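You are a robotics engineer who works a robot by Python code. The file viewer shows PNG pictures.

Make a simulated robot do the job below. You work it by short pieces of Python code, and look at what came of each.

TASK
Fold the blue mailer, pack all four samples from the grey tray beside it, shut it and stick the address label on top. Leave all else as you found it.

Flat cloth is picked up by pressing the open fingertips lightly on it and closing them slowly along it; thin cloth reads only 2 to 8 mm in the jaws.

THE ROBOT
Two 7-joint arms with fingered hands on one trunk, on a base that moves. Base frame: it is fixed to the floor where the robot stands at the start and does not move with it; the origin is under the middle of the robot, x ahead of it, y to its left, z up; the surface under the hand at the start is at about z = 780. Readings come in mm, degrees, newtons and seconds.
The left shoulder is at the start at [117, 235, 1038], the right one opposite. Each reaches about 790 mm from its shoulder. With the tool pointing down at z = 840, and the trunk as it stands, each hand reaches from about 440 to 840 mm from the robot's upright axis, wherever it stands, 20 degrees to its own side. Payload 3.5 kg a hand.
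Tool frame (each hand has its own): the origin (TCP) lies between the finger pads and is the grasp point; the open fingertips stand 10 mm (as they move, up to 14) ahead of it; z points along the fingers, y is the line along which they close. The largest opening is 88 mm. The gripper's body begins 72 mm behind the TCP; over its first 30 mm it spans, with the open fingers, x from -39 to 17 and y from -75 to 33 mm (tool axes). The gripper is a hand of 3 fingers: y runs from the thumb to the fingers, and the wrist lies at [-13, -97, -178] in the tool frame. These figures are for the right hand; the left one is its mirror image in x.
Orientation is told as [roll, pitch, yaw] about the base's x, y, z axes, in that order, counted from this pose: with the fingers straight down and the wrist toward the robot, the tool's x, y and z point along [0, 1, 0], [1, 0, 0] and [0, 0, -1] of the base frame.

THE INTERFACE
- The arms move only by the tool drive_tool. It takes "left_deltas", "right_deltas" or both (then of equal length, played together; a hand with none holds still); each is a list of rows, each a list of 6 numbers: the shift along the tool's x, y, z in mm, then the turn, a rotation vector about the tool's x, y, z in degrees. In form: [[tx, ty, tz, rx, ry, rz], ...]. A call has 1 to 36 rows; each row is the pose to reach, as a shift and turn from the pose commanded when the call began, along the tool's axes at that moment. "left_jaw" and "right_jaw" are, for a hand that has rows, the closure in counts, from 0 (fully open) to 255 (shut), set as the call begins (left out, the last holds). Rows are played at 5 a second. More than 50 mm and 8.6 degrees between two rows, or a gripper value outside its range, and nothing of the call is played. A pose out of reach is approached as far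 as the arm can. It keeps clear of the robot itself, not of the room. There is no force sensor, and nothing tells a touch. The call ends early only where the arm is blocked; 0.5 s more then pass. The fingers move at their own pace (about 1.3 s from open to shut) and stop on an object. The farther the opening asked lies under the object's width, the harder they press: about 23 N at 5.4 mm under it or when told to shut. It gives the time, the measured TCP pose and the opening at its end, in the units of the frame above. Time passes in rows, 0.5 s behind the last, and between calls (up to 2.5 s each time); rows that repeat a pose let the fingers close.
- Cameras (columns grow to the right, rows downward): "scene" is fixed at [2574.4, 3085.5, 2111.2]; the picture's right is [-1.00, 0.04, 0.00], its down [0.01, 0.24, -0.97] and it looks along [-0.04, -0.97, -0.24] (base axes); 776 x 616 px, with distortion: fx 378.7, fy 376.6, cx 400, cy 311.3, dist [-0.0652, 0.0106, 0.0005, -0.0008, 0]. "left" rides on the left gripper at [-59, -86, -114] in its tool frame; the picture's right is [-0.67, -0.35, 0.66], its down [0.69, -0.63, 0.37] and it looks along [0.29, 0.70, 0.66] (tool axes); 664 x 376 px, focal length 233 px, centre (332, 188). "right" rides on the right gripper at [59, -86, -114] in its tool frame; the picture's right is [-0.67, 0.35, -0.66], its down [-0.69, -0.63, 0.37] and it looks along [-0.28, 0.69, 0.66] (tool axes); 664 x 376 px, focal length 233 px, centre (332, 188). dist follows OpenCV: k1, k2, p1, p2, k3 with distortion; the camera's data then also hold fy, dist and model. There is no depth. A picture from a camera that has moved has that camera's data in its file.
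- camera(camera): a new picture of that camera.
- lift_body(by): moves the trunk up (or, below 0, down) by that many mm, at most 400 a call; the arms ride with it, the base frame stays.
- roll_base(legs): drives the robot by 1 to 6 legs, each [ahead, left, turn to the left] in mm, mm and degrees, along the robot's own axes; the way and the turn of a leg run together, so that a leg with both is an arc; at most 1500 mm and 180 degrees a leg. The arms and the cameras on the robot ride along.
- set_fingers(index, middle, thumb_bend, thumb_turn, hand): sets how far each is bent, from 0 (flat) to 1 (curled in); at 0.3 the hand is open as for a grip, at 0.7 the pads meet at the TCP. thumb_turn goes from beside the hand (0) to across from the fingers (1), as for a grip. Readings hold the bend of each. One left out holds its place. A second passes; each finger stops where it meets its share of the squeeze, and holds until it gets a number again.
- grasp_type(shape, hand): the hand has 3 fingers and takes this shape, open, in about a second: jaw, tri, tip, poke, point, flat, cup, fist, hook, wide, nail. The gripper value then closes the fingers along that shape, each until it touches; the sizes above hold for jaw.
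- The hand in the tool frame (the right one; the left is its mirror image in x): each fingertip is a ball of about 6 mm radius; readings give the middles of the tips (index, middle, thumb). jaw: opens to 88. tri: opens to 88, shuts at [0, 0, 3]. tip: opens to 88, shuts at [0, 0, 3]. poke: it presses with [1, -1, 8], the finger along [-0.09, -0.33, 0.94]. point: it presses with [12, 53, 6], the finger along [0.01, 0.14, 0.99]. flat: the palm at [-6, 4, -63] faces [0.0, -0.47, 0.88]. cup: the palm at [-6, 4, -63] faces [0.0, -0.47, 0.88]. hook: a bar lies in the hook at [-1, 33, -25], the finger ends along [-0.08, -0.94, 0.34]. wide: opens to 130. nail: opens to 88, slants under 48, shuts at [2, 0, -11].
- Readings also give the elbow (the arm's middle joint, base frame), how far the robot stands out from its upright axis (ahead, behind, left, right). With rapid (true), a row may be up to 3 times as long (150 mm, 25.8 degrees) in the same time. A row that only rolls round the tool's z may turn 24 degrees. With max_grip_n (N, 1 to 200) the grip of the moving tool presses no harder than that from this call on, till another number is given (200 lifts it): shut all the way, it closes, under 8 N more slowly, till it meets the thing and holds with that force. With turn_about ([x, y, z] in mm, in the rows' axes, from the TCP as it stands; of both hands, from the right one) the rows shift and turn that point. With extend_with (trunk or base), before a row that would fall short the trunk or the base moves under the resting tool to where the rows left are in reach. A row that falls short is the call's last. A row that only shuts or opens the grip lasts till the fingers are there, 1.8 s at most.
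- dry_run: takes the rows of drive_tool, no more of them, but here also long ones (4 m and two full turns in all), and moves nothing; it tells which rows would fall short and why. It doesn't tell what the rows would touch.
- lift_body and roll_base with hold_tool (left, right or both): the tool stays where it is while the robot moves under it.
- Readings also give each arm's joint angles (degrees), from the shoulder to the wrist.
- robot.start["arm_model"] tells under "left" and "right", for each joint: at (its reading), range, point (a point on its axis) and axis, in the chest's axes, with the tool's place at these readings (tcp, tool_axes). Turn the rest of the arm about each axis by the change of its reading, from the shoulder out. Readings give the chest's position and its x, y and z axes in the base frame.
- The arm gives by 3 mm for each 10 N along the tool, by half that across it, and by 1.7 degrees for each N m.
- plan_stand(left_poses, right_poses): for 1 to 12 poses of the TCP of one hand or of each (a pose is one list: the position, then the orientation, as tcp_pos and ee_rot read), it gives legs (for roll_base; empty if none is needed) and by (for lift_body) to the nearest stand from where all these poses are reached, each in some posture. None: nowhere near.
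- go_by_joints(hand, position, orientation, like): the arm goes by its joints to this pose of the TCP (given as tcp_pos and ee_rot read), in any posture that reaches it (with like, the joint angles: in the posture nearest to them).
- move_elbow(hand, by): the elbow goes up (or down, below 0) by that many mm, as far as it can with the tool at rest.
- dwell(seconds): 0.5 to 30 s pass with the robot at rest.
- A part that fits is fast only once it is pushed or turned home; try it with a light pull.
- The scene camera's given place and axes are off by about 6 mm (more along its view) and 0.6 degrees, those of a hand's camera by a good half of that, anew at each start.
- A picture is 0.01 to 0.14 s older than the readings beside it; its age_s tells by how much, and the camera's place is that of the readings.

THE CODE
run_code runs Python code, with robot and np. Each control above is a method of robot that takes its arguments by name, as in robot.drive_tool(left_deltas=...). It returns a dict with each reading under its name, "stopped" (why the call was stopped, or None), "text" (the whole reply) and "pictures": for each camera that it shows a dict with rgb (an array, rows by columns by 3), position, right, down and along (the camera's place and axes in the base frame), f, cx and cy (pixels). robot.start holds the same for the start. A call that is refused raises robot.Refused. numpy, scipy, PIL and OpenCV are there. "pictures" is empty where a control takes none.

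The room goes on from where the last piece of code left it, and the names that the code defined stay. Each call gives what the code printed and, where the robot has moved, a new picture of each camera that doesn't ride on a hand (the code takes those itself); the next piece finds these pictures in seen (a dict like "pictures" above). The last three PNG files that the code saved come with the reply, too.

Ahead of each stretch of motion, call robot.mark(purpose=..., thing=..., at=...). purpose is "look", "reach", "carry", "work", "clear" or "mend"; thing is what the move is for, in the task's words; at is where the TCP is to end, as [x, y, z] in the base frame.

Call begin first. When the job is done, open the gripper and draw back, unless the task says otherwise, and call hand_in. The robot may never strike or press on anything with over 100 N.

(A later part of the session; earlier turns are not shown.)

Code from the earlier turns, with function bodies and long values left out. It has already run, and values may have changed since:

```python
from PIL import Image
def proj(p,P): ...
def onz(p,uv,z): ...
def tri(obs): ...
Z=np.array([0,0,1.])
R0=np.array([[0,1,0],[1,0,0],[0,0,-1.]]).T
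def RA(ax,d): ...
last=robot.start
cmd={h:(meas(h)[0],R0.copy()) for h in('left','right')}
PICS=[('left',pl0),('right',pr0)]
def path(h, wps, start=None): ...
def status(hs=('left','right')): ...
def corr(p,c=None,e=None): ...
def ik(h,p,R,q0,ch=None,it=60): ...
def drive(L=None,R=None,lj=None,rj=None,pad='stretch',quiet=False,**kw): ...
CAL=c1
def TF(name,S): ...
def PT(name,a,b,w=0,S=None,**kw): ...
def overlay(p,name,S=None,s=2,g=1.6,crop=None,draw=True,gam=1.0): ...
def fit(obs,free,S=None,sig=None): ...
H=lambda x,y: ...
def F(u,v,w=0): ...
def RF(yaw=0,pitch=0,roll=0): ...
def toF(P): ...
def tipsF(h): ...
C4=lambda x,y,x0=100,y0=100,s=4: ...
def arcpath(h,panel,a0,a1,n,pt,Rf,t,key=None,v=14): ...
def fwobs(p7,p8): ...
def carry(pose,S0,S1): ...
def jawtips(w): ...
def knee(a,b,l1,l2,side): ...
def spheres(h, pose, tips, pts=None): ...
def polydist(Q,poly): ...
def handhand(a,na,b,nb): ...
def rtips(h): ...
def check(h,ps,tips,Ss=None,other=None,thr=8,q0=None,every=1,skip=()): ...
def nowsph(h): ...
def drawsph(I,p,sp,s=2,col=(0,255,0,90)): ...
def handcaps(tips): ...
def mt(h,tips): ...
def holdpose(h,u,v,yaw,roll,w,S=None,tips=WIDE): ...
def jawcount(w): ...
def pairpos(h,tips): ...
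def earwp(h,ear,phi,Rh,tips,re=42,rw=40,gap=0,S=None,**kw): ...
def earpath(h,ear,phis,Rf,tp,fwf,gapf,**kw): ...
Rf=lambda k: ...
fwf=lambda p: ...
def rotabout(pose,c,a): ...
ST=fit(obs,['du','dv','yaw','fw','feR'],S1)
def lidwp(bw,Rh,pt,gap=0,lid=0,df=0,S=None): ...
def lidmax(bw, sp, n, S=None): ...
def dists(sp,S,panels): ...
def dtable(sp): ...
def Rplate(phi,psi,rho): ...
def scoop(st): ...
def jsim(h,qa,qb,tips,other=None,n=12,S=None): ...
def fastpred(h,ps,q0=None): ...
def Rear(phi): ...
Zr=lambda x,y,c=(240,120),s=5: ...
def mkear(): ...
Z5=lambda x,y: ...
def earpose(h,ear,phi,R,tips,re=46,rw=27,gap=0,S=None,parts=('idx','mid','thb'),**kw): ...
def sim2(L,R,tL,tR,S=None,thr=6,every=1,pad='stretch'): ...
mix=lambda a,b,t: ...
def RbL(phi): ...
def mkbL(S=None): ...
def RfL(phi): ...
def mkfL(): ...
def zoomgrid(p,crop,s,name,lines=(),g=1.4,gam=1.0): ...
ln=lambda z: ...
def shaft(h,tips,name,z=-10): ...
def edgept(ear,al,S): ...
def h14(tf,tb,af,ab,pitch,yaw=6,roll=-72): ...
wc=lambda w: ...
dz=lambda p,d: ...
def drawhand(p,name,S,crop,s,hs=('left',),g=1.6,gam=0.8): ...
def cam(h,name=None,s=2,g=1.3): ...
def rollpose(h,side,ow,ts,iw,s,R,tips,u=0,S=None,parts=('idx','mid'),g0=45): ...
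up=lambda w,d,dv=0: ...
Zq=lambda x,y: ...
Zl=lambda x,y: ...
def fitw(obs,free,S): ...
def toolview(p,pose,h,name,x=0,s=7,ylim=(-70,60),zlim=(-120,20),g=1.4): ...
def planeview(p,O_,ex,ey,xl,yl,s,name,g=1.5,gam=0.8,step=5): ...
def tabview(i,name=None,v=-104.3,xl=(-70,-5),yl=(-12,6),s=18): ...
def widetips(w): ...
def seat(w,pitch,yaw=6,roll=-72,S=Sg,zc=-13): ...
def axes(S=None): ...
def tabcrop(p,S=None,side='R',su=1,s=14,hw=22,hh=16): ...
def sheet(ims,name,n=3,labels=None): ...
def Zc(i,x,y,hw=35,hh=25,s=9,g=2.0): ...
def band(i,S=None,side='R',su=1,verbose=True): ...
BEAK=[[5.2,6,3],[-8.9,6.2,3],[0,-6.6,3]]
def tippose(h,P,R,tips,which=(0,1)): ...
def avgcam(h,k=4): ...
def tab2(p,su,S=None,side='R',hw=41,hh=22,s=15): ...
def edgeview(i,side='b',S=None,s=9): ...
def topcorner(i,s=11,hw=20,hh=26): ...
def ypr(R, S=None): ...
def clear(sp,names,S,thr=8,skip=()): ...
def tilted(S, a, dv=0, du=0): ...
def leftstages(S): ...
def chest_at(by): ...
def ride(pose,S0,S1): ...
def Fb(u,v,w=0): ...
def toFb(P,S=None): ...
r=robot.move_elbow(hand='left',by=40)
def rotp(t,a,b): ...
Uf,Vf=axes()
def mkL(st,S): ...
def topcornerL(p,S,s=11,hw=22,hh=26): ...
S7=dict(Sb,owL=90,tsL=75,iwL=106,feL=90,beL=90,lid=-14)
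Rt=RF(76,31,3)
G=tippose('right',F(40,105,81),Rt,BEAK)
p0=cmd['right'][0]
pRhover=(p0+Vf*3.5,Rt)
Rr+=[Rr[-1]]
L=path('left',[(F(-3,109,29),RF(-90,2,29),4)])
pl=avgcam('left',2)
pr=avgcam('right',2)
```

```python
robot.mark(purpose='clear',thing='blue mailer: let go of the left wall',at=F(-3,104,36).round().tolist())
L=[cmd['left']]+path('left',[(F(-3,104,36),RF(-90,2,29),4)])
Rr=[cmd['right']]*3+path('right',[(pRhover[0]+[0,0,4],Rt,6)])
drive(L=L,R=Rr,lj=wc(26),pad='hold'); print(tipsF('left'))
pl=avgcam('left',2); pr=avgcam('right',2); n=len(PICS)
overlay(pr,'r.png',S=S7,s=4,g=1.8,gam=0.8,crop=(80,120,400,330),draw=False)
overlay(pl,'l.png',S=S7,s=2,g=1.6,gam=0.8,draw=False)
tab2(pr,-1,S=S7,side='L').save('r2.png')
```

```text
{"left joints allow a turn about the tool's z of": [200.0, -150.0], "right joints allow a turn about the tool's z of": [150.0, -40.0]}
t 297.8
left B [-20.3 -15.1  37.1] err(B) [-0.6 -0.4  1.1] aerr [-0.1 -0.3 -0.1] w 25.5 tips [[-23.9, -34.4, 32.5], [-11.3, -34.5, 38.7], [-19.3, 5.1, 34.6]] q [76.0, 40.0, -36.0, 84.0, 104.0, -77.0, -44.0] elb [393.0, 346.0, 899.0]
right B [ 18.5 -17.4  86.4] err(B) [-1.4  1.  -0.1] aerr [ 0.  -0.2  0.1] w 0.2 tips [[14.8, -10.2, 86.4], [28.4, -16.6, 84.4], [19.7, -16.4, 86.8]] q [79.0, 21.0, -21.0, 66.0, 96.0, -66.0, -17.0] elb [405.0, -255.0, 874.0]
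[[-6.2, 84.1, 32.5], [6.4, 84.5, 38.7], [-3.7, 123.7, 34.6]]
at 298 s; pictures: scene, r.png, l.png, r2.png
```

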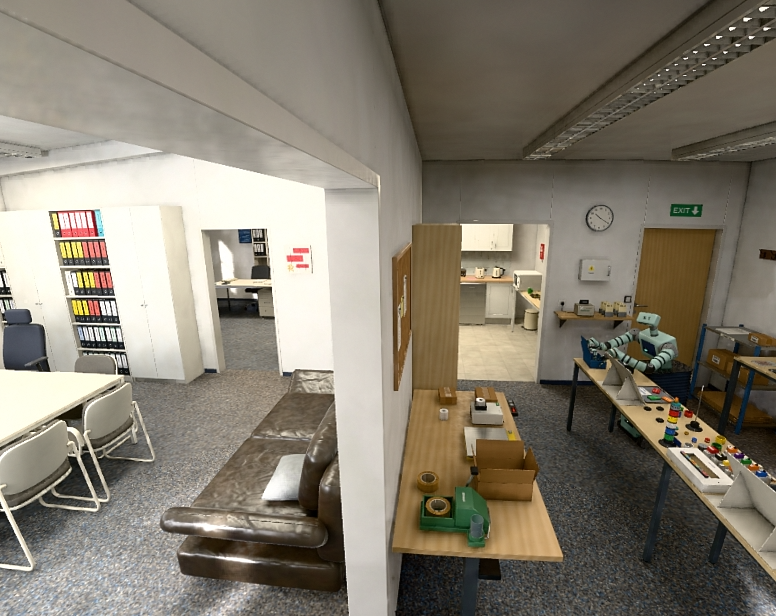

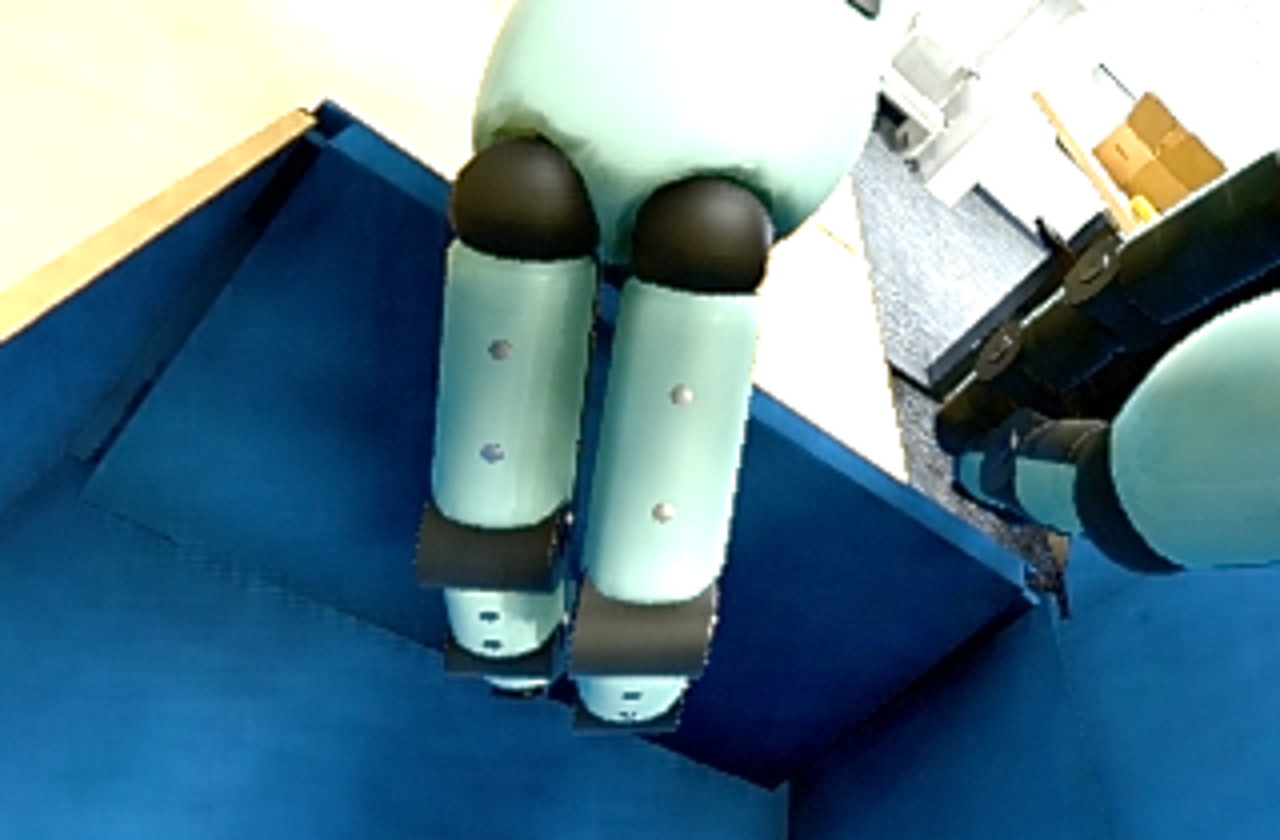

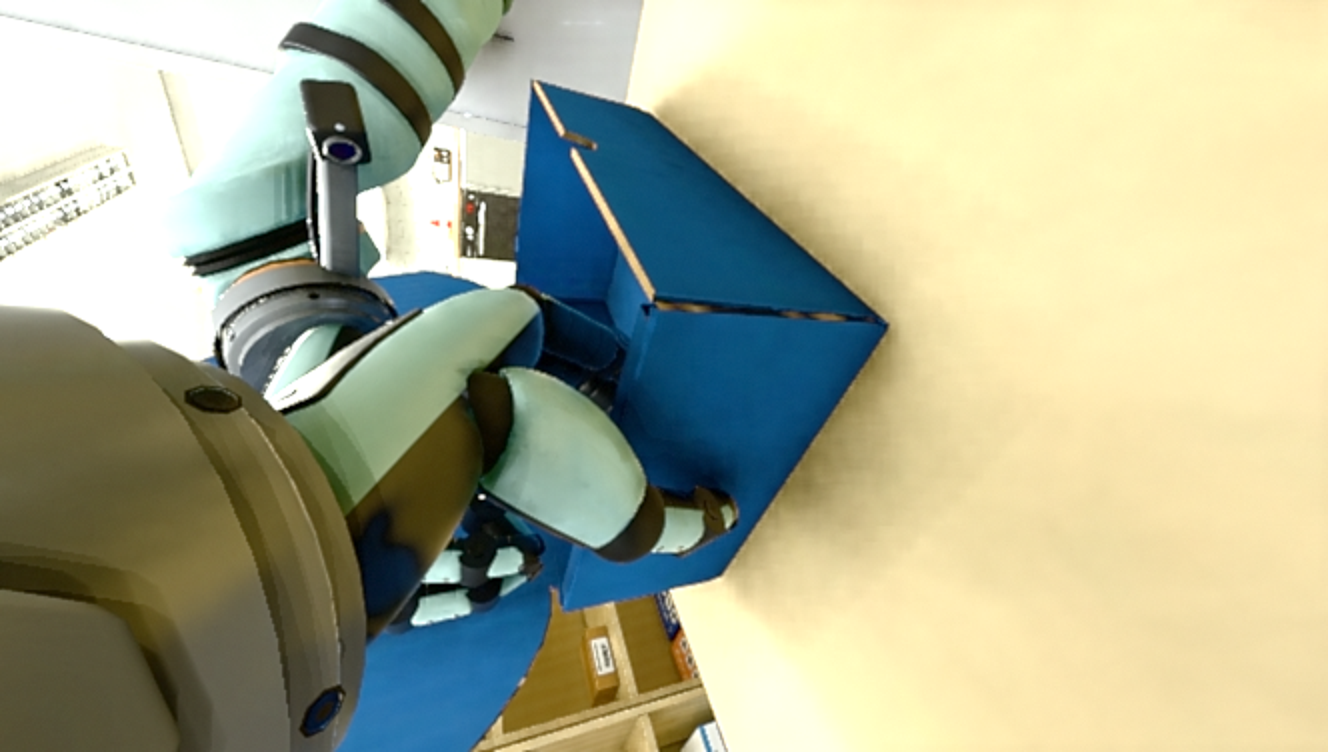

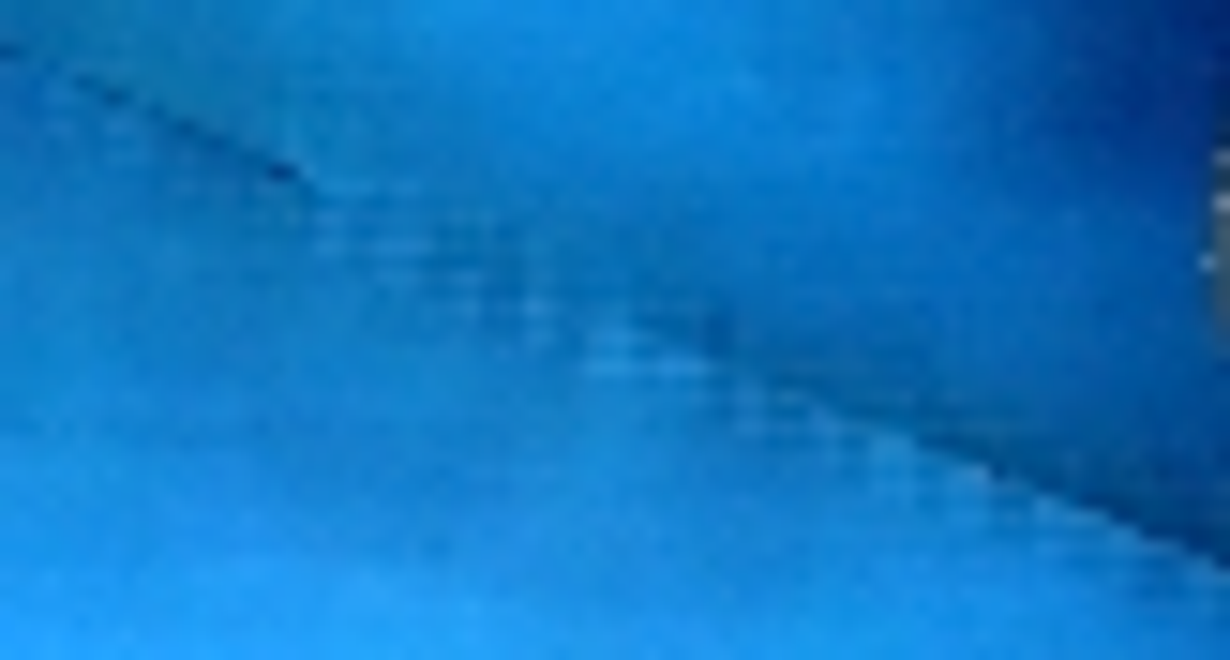

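```python
ST.update(S7); ST.update(tsL=90,iwL=90)
def Rb(yaw,pitch=0,roll=0): return RA(Z,yaw)@RA([0,1,0],-pitch)@RA([1,0,0],roll)@R0
def vcam(h,pose):
    p,R=pose; M=np.array([1,1,1.]) if h=='left' else np.array([-1,1,1.])
    pos=np.array([-59,-86,-114.])*M; 
    if h=='left': r,d,a=np.array([[-0.67,-0.35,0.66],[0.69,-0.63,0.37],[0.29,0.70,0.66]])
    else: r,d,a=np.array([[-0.67,0.35,-0.66],[-0.69,-0.63,0.37],[-0.28,0.69,0.66]])
    return dict(position=p+R@pos,right=R@r,down=R@d,along=R@a,f=233.,cx=332.,cy=188.)
pts=np.array([(585,545,790),(565,670,795),(460,540,795),(460,680,795),(400,450,800),(670,450,800),(670,740,800),(400,740,800)],float)
for pose in [((480,560,960),Rb(35)),((470,640,950),Rb(20)),((520,620,950),Rb(60,-10)),((480,600,940),Rb(45,-15)),((440,620,950),Rb(35,0,-15)),((470,640,930),Rb(45,0,-20))]:
    pose=(np.array(pose[0],float),pose[1]); c=vcam('left',pose); uv,z=proj(c,pts)
    q,e,pp=ik('left',*pose,last['left_joint angles'])
    print(pose[0],c['position'].round(),uv.round().astype(int).tolist(),q.round(),round(e),pp[3].round())
ps=robot.camera(camera='scene')['pictures']['scene']; uv=proj(ps,np.array([530,600,800.]))[0]; x,y=int(uv[0]),int(uv[1]); Image.fromarray(ps['rgb'][y-25:y+25,x-35:x+35]).resize((1120,800),Image.BICUBIC).save('s.png')
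```

```text
[480. 560. 960.] [ 443.  462. 1074.] [[441, 182], [358, 210], [456, 289], [348, 282], [611, 396], [518, 93], [329, 163], [310, 323]] [  -2.   92.   47.  100.  104. -106.   76.] 0 [ 134.  541. 1016.]
[470. 640. 950.] [ 409.  555. 1064.] [[477, 147], [387, 203], [548, 248], [400, 284], [846, 309], [531, 45], [337, 167], [364, 352]] [ -8.  91.  51.  81. 110. -92.  36.] 0 [ 122.  542. 1014.]
[520. 620. 950.] [ 539.  534. 1077.] [[512, 215], [390, 198], [475, 342], [356, 271], [598, 522], [716, 143], [371, 119], [307, 290]] [  52.   97.  -13.   74.  108. -115.   90.] 0 [ 210.  525. 1045.]
[480. 600. 940.] [ 484.  520. 1072.] [[462, 148], [358, 168], [464, 265], [344, 244], [603, 374], [584, 45], [324, 105], [302, 281]] [ 23. 126. -20.  80. 136. -75.  56.] 0 [ 165.  487. 1160.]
[440. 620. 950.] [ 385.  548. 1075.] [[464, 176], [370, 196], [482, 274], [354, 266], [656, 375], [543, 106], [339, 149], [303, 310]] [-23.  83.  65.  91. 111. -90.  57.] 0 [  75.  542. 1000.]
[470. 640. 930.] [ 421.  568. 1057.] [[498, 210], [382, 209], [502, 337], [350, 287], [729, 550], [616, 145], [357, 149], [285, 323]] [-22.  86.  58.  87. 105. -78.  63.] 0 [  87.  542. 1008.]
at 298 s; pictures: s.png
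```

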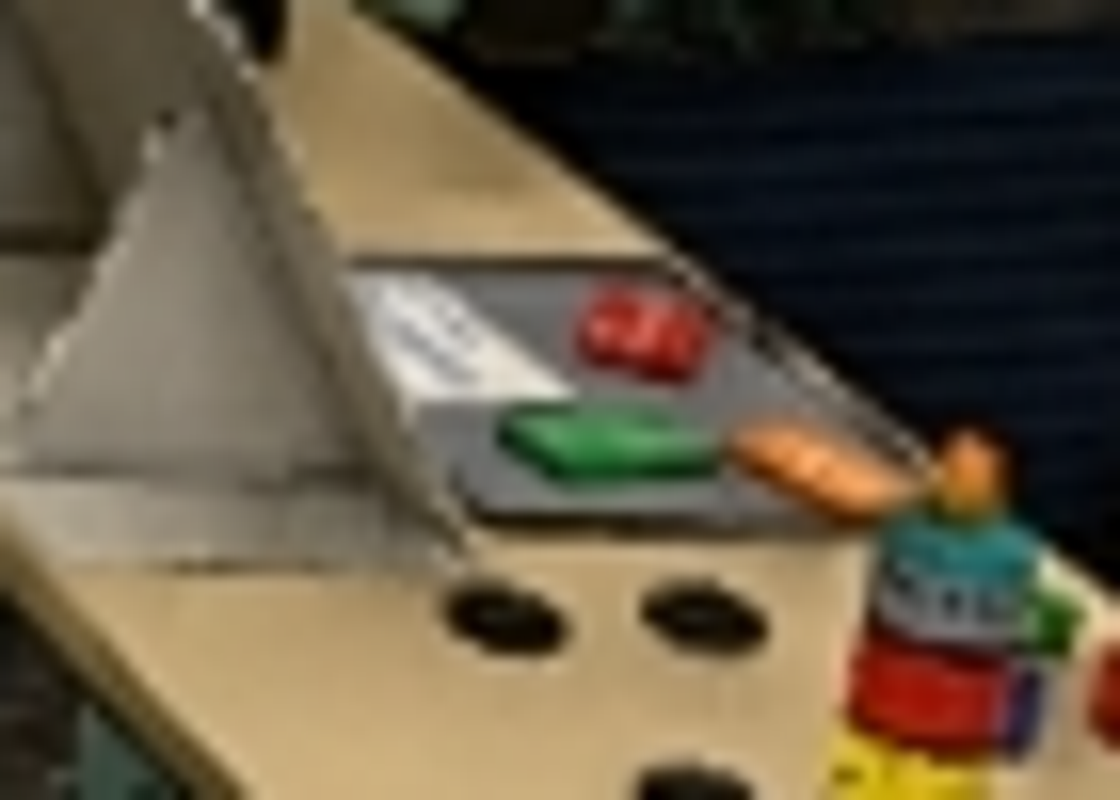

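```python
p0=cmd['left'][0]
Hv=(np.array([490,625,950.]),Rb(15))
L=path('left',[(p0+[0,0,65],None,25),(F(-30,170,165),RF(-70,2,20),45),(Hv[0],Hv[1],48)])
Rr=path('right',[(cmd['right'][0]+[0,0,35]-Vf*25,None,25),(F(0,-150,160),RF(76,22,0),45)])
print(len(L),len(Rr))
check('left',L,widetips(40),ST,thr=20,every=2)
check('right',Rr,BEAK,ST,thr=20,every=2)
sim2(L,Rr,widetips(40),BEAK,pad='hold',every=2,thr=3)
```

```text
19 8
0 [79, 41, -35, 82, 106, -79, -43]  ez 908 {'thb-feL': 14.7, 'thb-beL': 15.3, 'thb-owL': 11.4, 'thb-tsL': 15.0, 'thb-iwL': 17.4} 
2 [84, 42, -35, 82, 110, -83, -39]  ez 933 {} 
4 [87, 51, -36, 87, 113, -86, -21]  ez 968 {} 
6 [86, 62, -35, 93, 114, -86, -6]  ez 989 {} 
8 [77, 75, -31, 101, 114, -82, 3]  ez 1000 {} 
10 [66, 90, -25, 105, 115, -75, 9]  ez 1026 {} 
12 [51, 106, -21, 104, 121, -62, 9]  ez 1079 {} 
14 [44, 123, -30, 101, 134, -47, 1]  ez 1146 {} 
16 [45, 128, -40, 94, 141, -46, 1]  ez 1161 {} 
18 [42, 128, -44, 82, 146, -50, 5]  ez 1160 {} 
0 [80, 23, -20, 66, 98, -68, -16]  ez 884 {'mid-lid': 19.8} 
2 [78, 30, -19, 75, 102, -74, -9]  ez 887 {} 
4 [73, 41, -16, 85, 110, -81, -4]  ez 891 {} 
6 [69, 51, -12, 90, 119, -87, -3]  ez 902 {} 
7 [66, 56, -9, 91, 124, -90, -3]  ez 910 {} 
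0 L {}  R {}  (24.2, 'mid', 'thb')
2 L {}  R {}  (22.8, 'mid', 'idx')
4 L {}  R {}  (120.7, 'mid', 'idx')
6 L {}  R {}  (252.4, 'idx', 'idx')
8 L {}  R {}  (366.1, 'idx', 'idx')
10 L {}  R {}  (369.8, 'upper', 'upper')
12 L {}  R {}  (371.2, 'upper', 'upper')
14 L {}  R {}  (371.8, 'upper', 'upper')
16 L {}  R {}  (371.7, 'upper', 'upper')
18 L {}  R {}  (371.9, 'upper', 'upper')
at 298 s; pictures: none, as the robot has not moved
```

```python
robot.mark(purpose='reach',thing='samples in the grey tray',at=Hv[0].round().tolist())
drive(L=L,R=Rr,lj=wc(36),pad='hold')
pl=avgcam('left',2); pr=cam('right'); overlay(pl,'l.png',draw=False,s=2,g=1.2); overlay(pr,'r.png',s=2,g=1.6,gam=0.8)
```

```text
{"left joints allow a turn about the tool's z of": [40.0, -130.0], "right joints allow a turn about the tool's z of": [130.0, -50.0]}
t 302.9
left B [-269.3  526.   163.7] err(B) [ 0.4  0.5 -4.3] aerr [ 0.  -0.1 -0. ] w 35.4 tips [[-245.0, 529.7, 160.0], [-251.1, 543.9, 159.6], [-292.1, 516.7, 161.2]] q [46.0, 128.0, -47.0, 84.0, 144.0, -50.0, 6.0] elb [127.0, 492.0, 1156.0]
right B [ -31.5 -265.6  161.9] err(B) [-1.8  2.9  1.9] aerr [-0.2 -0.1  0.4] w 0.2 tips [[-36.4, -261.9, 160.5], [-25.1, -264.7, 159.6], [-30.0, -262.8, 161.9]] q [67.0, 57.0, -9.0, 92.0, 124.0, -90.0, -2.0] elb [342.0, -436.0, 914.0]
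at 303 s; pictures: scene, l.png, r.png
```

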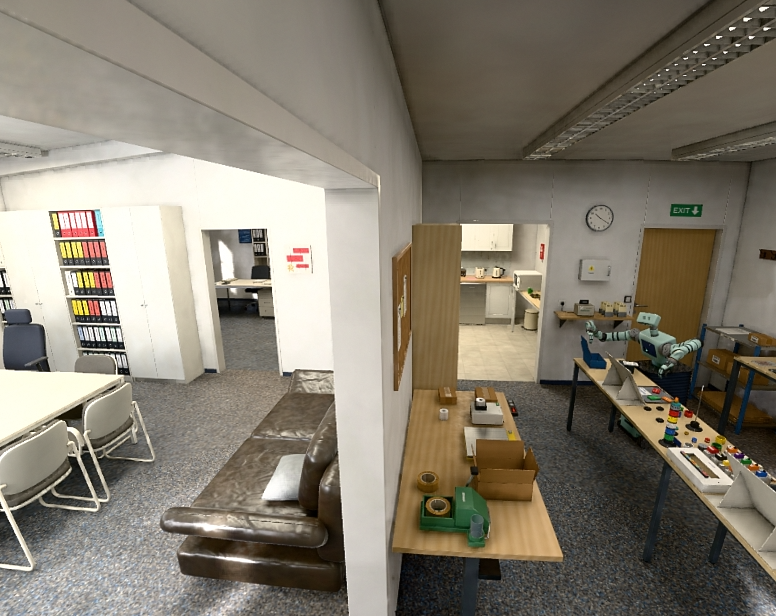

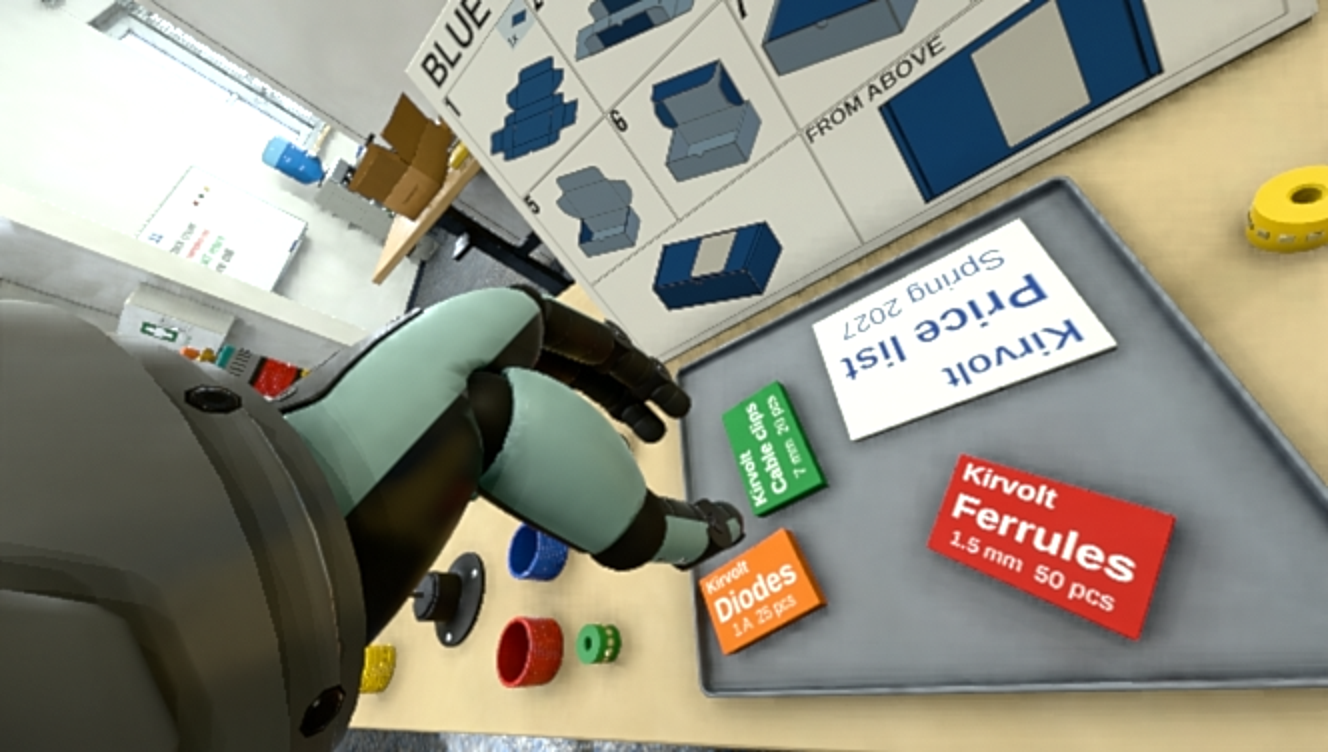

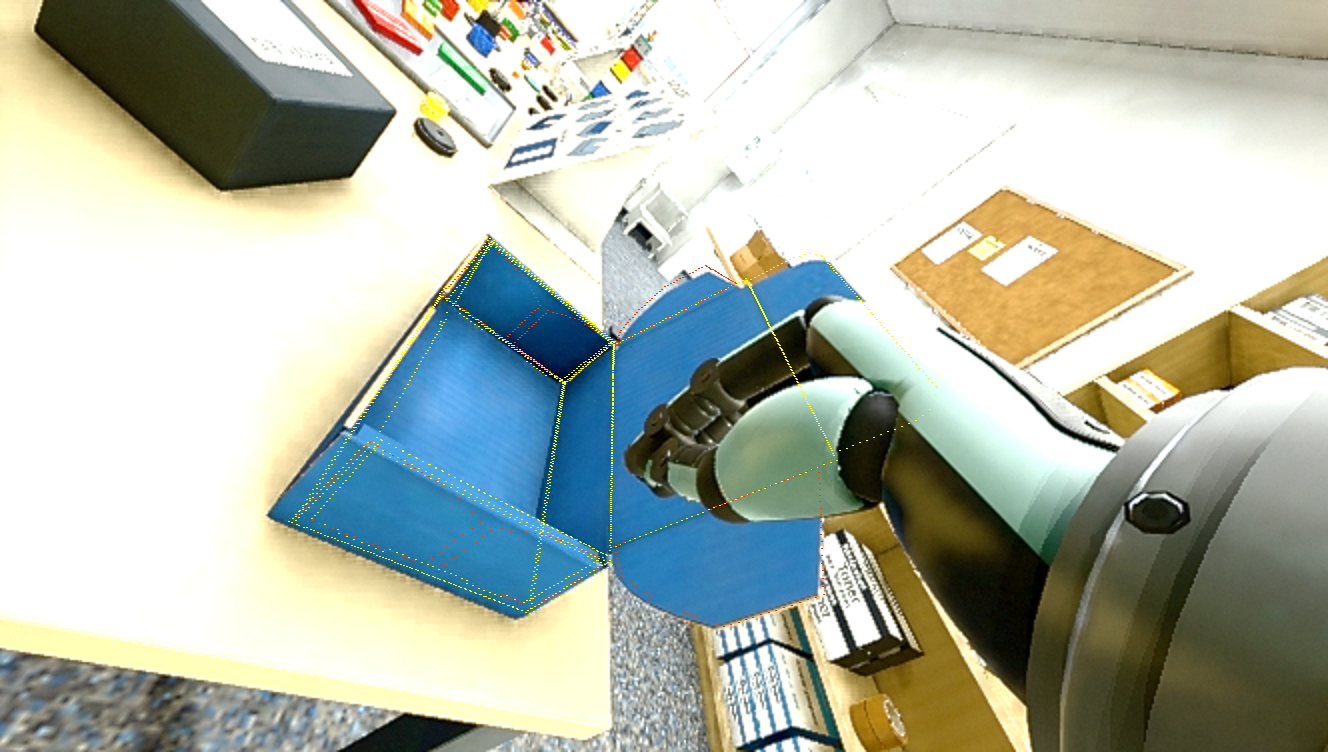

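```python
iT=len(PICS)-2; pT=PICS[iT][1]
overlay(pT,'l.png',draw=False,s=8,g=1.2,crop=(335,180,500,335))
overlay(pT,'l2.png',draw=False,s=7,g=1.1,crop=(395,85,600,330))
overlay(pT,'l3.png',draw=False,s=4,g=1.3,crop=(310,0,664,160))
print(corr(pT)['position'])
```

```text
[ 419.45884058  546.30003741 1060.93983444]
at 303 s; pictures: l.png, l2.png, l3.png
```

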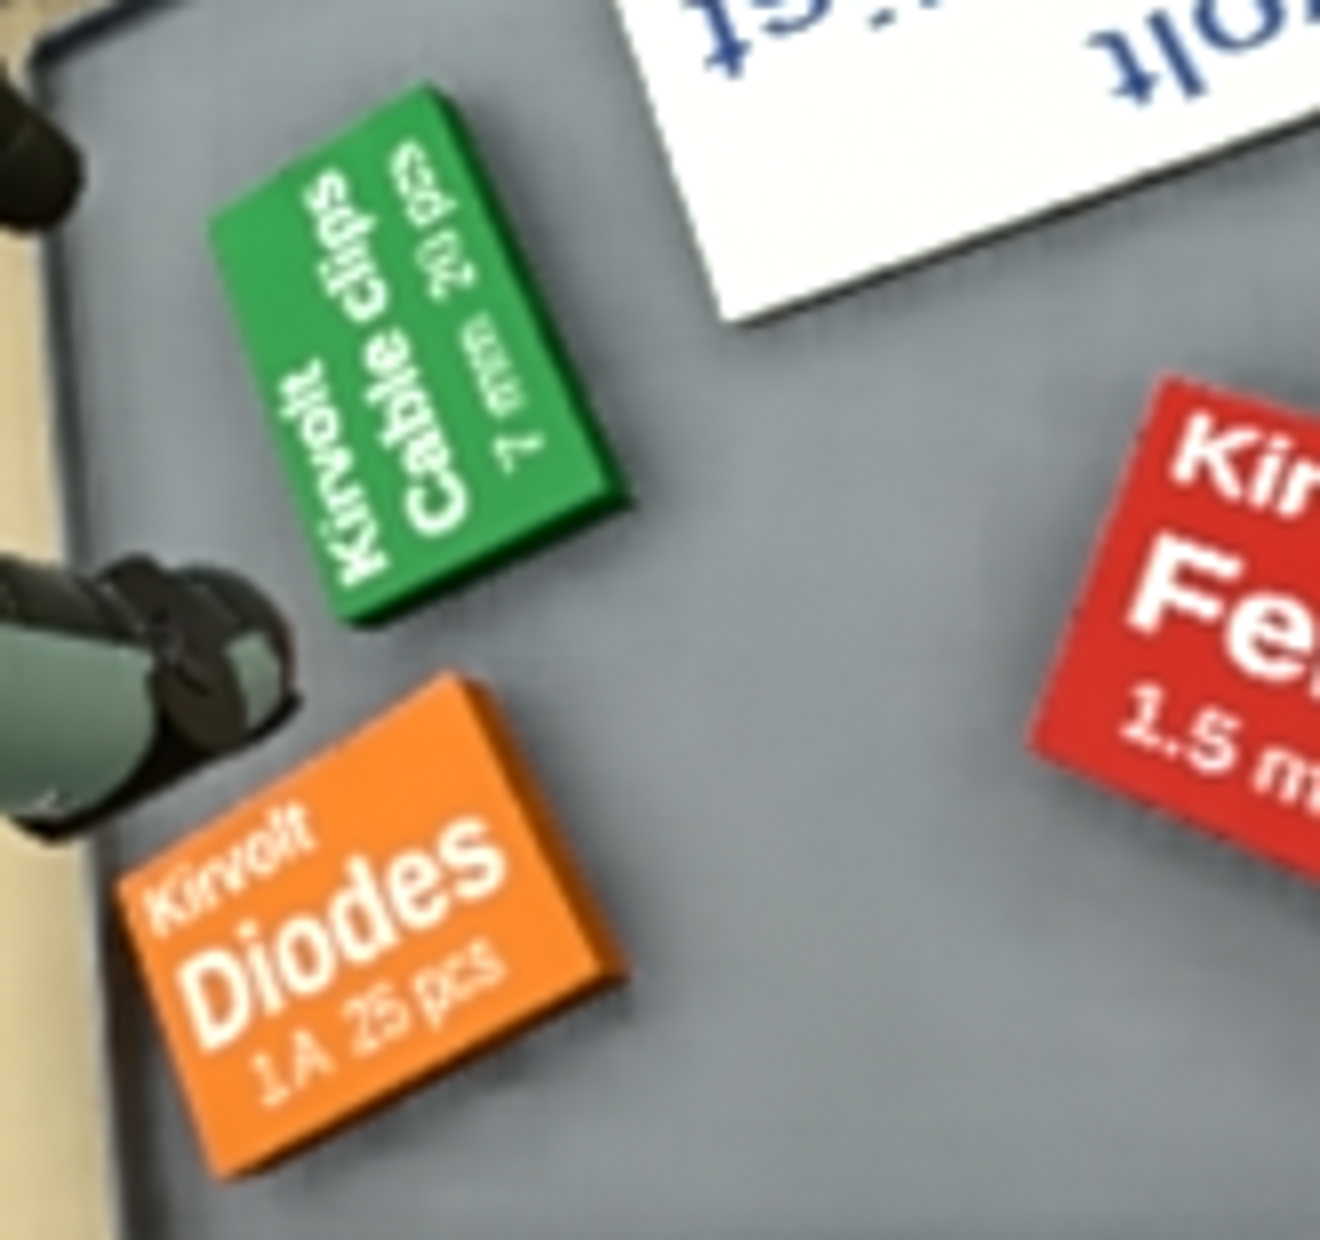

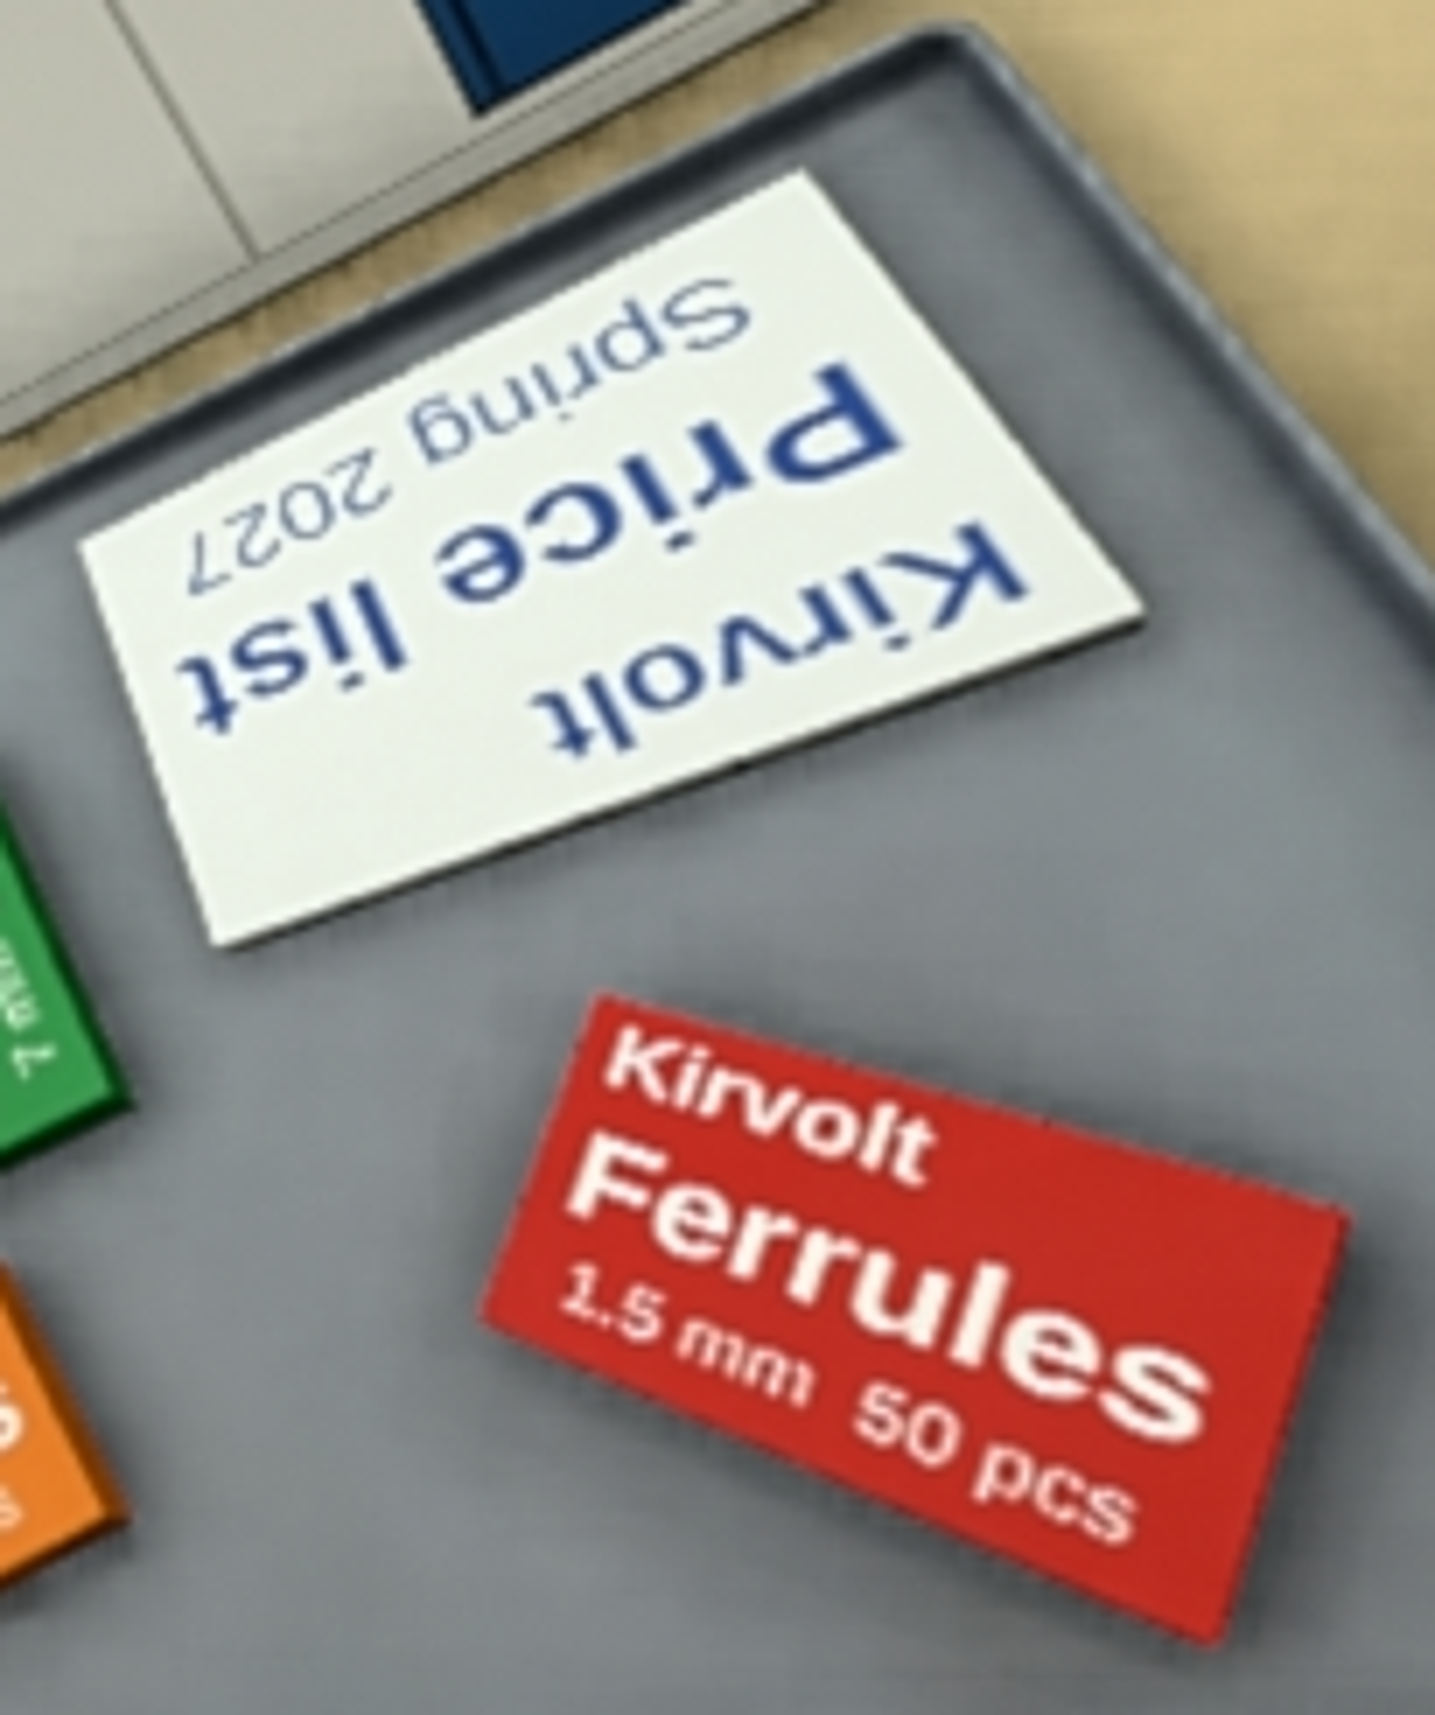

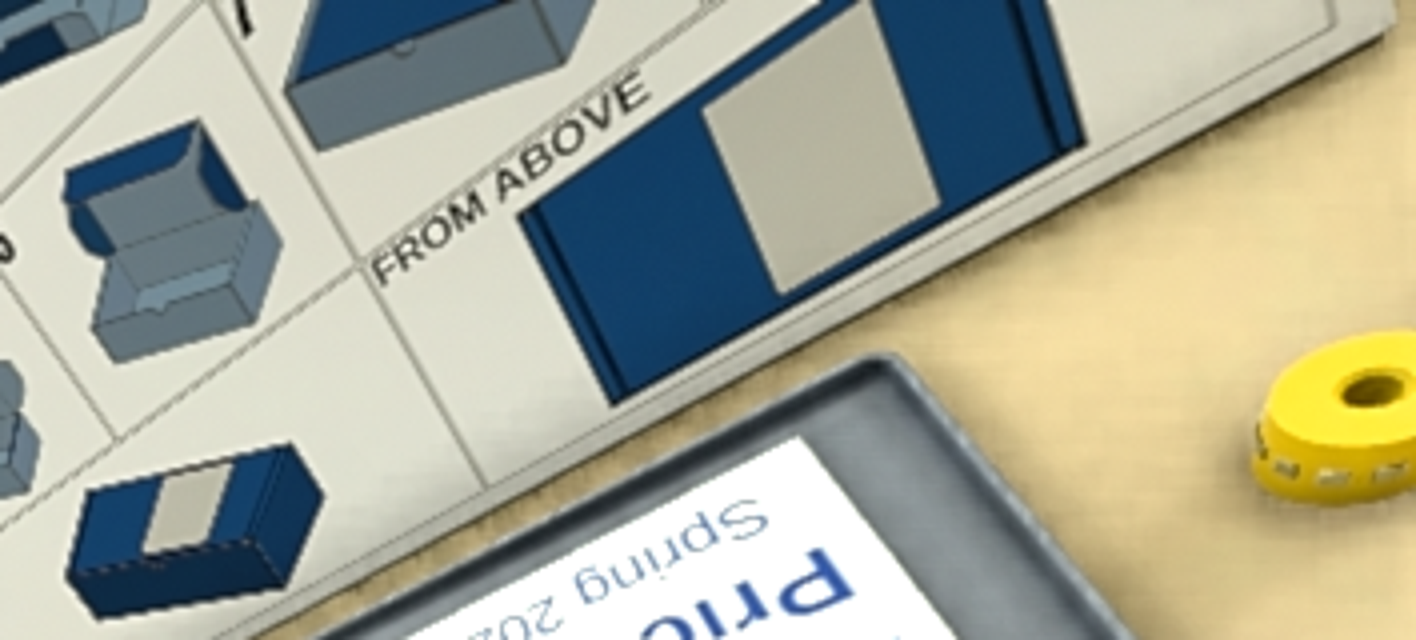

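```python
import inspect
print(status(['left','right']))
```

```text
left B [-269.3  526.   163.7] err(B) [ 0.4  0.5 -4.3] aerr [ 0.  -0.1 -0. ] w 35.4 tips [[-245.0, 529.7, 160.0], [-251.1, 543.9, 159.6], [-292.1, 516.7, 161.2]] q [46.0, 128.0, -47.0, 84.0, 144.0, -50.0, 6.0] elb [127.0, 492.0, 1156.0]
right B [ -31.5 -265.6  161.9] err(B) [-1.8  2.9  1.9] aerr [-0.2 -0.1  0.4] w 0.2 tips [[-36.4, -261.9, 160.5], [-25.1, -264.7, 159.6], [-30.0, -262.8, 161.9]] q [67.0, 57.0, -9.0, 92.0, 124.0, -90.0, -2.0] elb [342.0, -436.0, 914.0]
None
at 303 s; pictures: none, as the robot has not moved
```

```python
pL=avgcam('left',4)
print(type(pL), len(PICS))
p=PICS[-1]
print(p['position'],p['along'])
overlay(p,'l_now.png',s=2,g=1.3,draw=False)
overlay(pT,'l_T.png',s=2,g=1.3,draw=False)
r=robot.camera(camera='scene')
Image.fromarray(r['pictures']['scene']['rgb']).resize((1552,1232),Image.BICUBIC).save('scene.png')
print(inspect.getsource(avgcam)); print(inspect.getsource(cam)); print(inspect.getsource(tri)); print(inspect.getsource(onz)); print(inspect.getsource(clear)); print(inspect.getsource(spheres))
print(CAL)
```

```text
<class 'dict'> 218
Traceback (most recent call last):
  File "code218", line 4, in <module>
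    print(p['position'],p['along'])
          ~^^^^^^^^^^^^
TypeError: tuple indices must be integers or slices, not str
at 303 s; pictures: none, as the robot has not moved
```

```python
print(pL['position'],pL['along'])
overlay(pL,'l_now.png',s=2,g=1.3,draw=False)
overlay(pT,'l_T.png',s=2,g=1.3,draw=False)
r=robot.camera(camera='scene')
Image.fromarray(r['pictures']['scene']['rgb']).resize((1552,1232),Image.BICUBIC).save('scene.png')
print(CAL)
```

```text
[ 421.5  546.2 1059.1] [ 0.5996  0.4563 -0.6574]
{'left': array([-0.95661529,  0.97186412, -2.38782272,  0.10025925, -0.04180987,
        0.05331499]), 'right': array([-1.54289775, -5.43695649, -1.12984129, -0.29766889,  0.02634091,
       -0.16975682])}
at 303 s; pictures: l_now.png, l_T.png, scene.png
```

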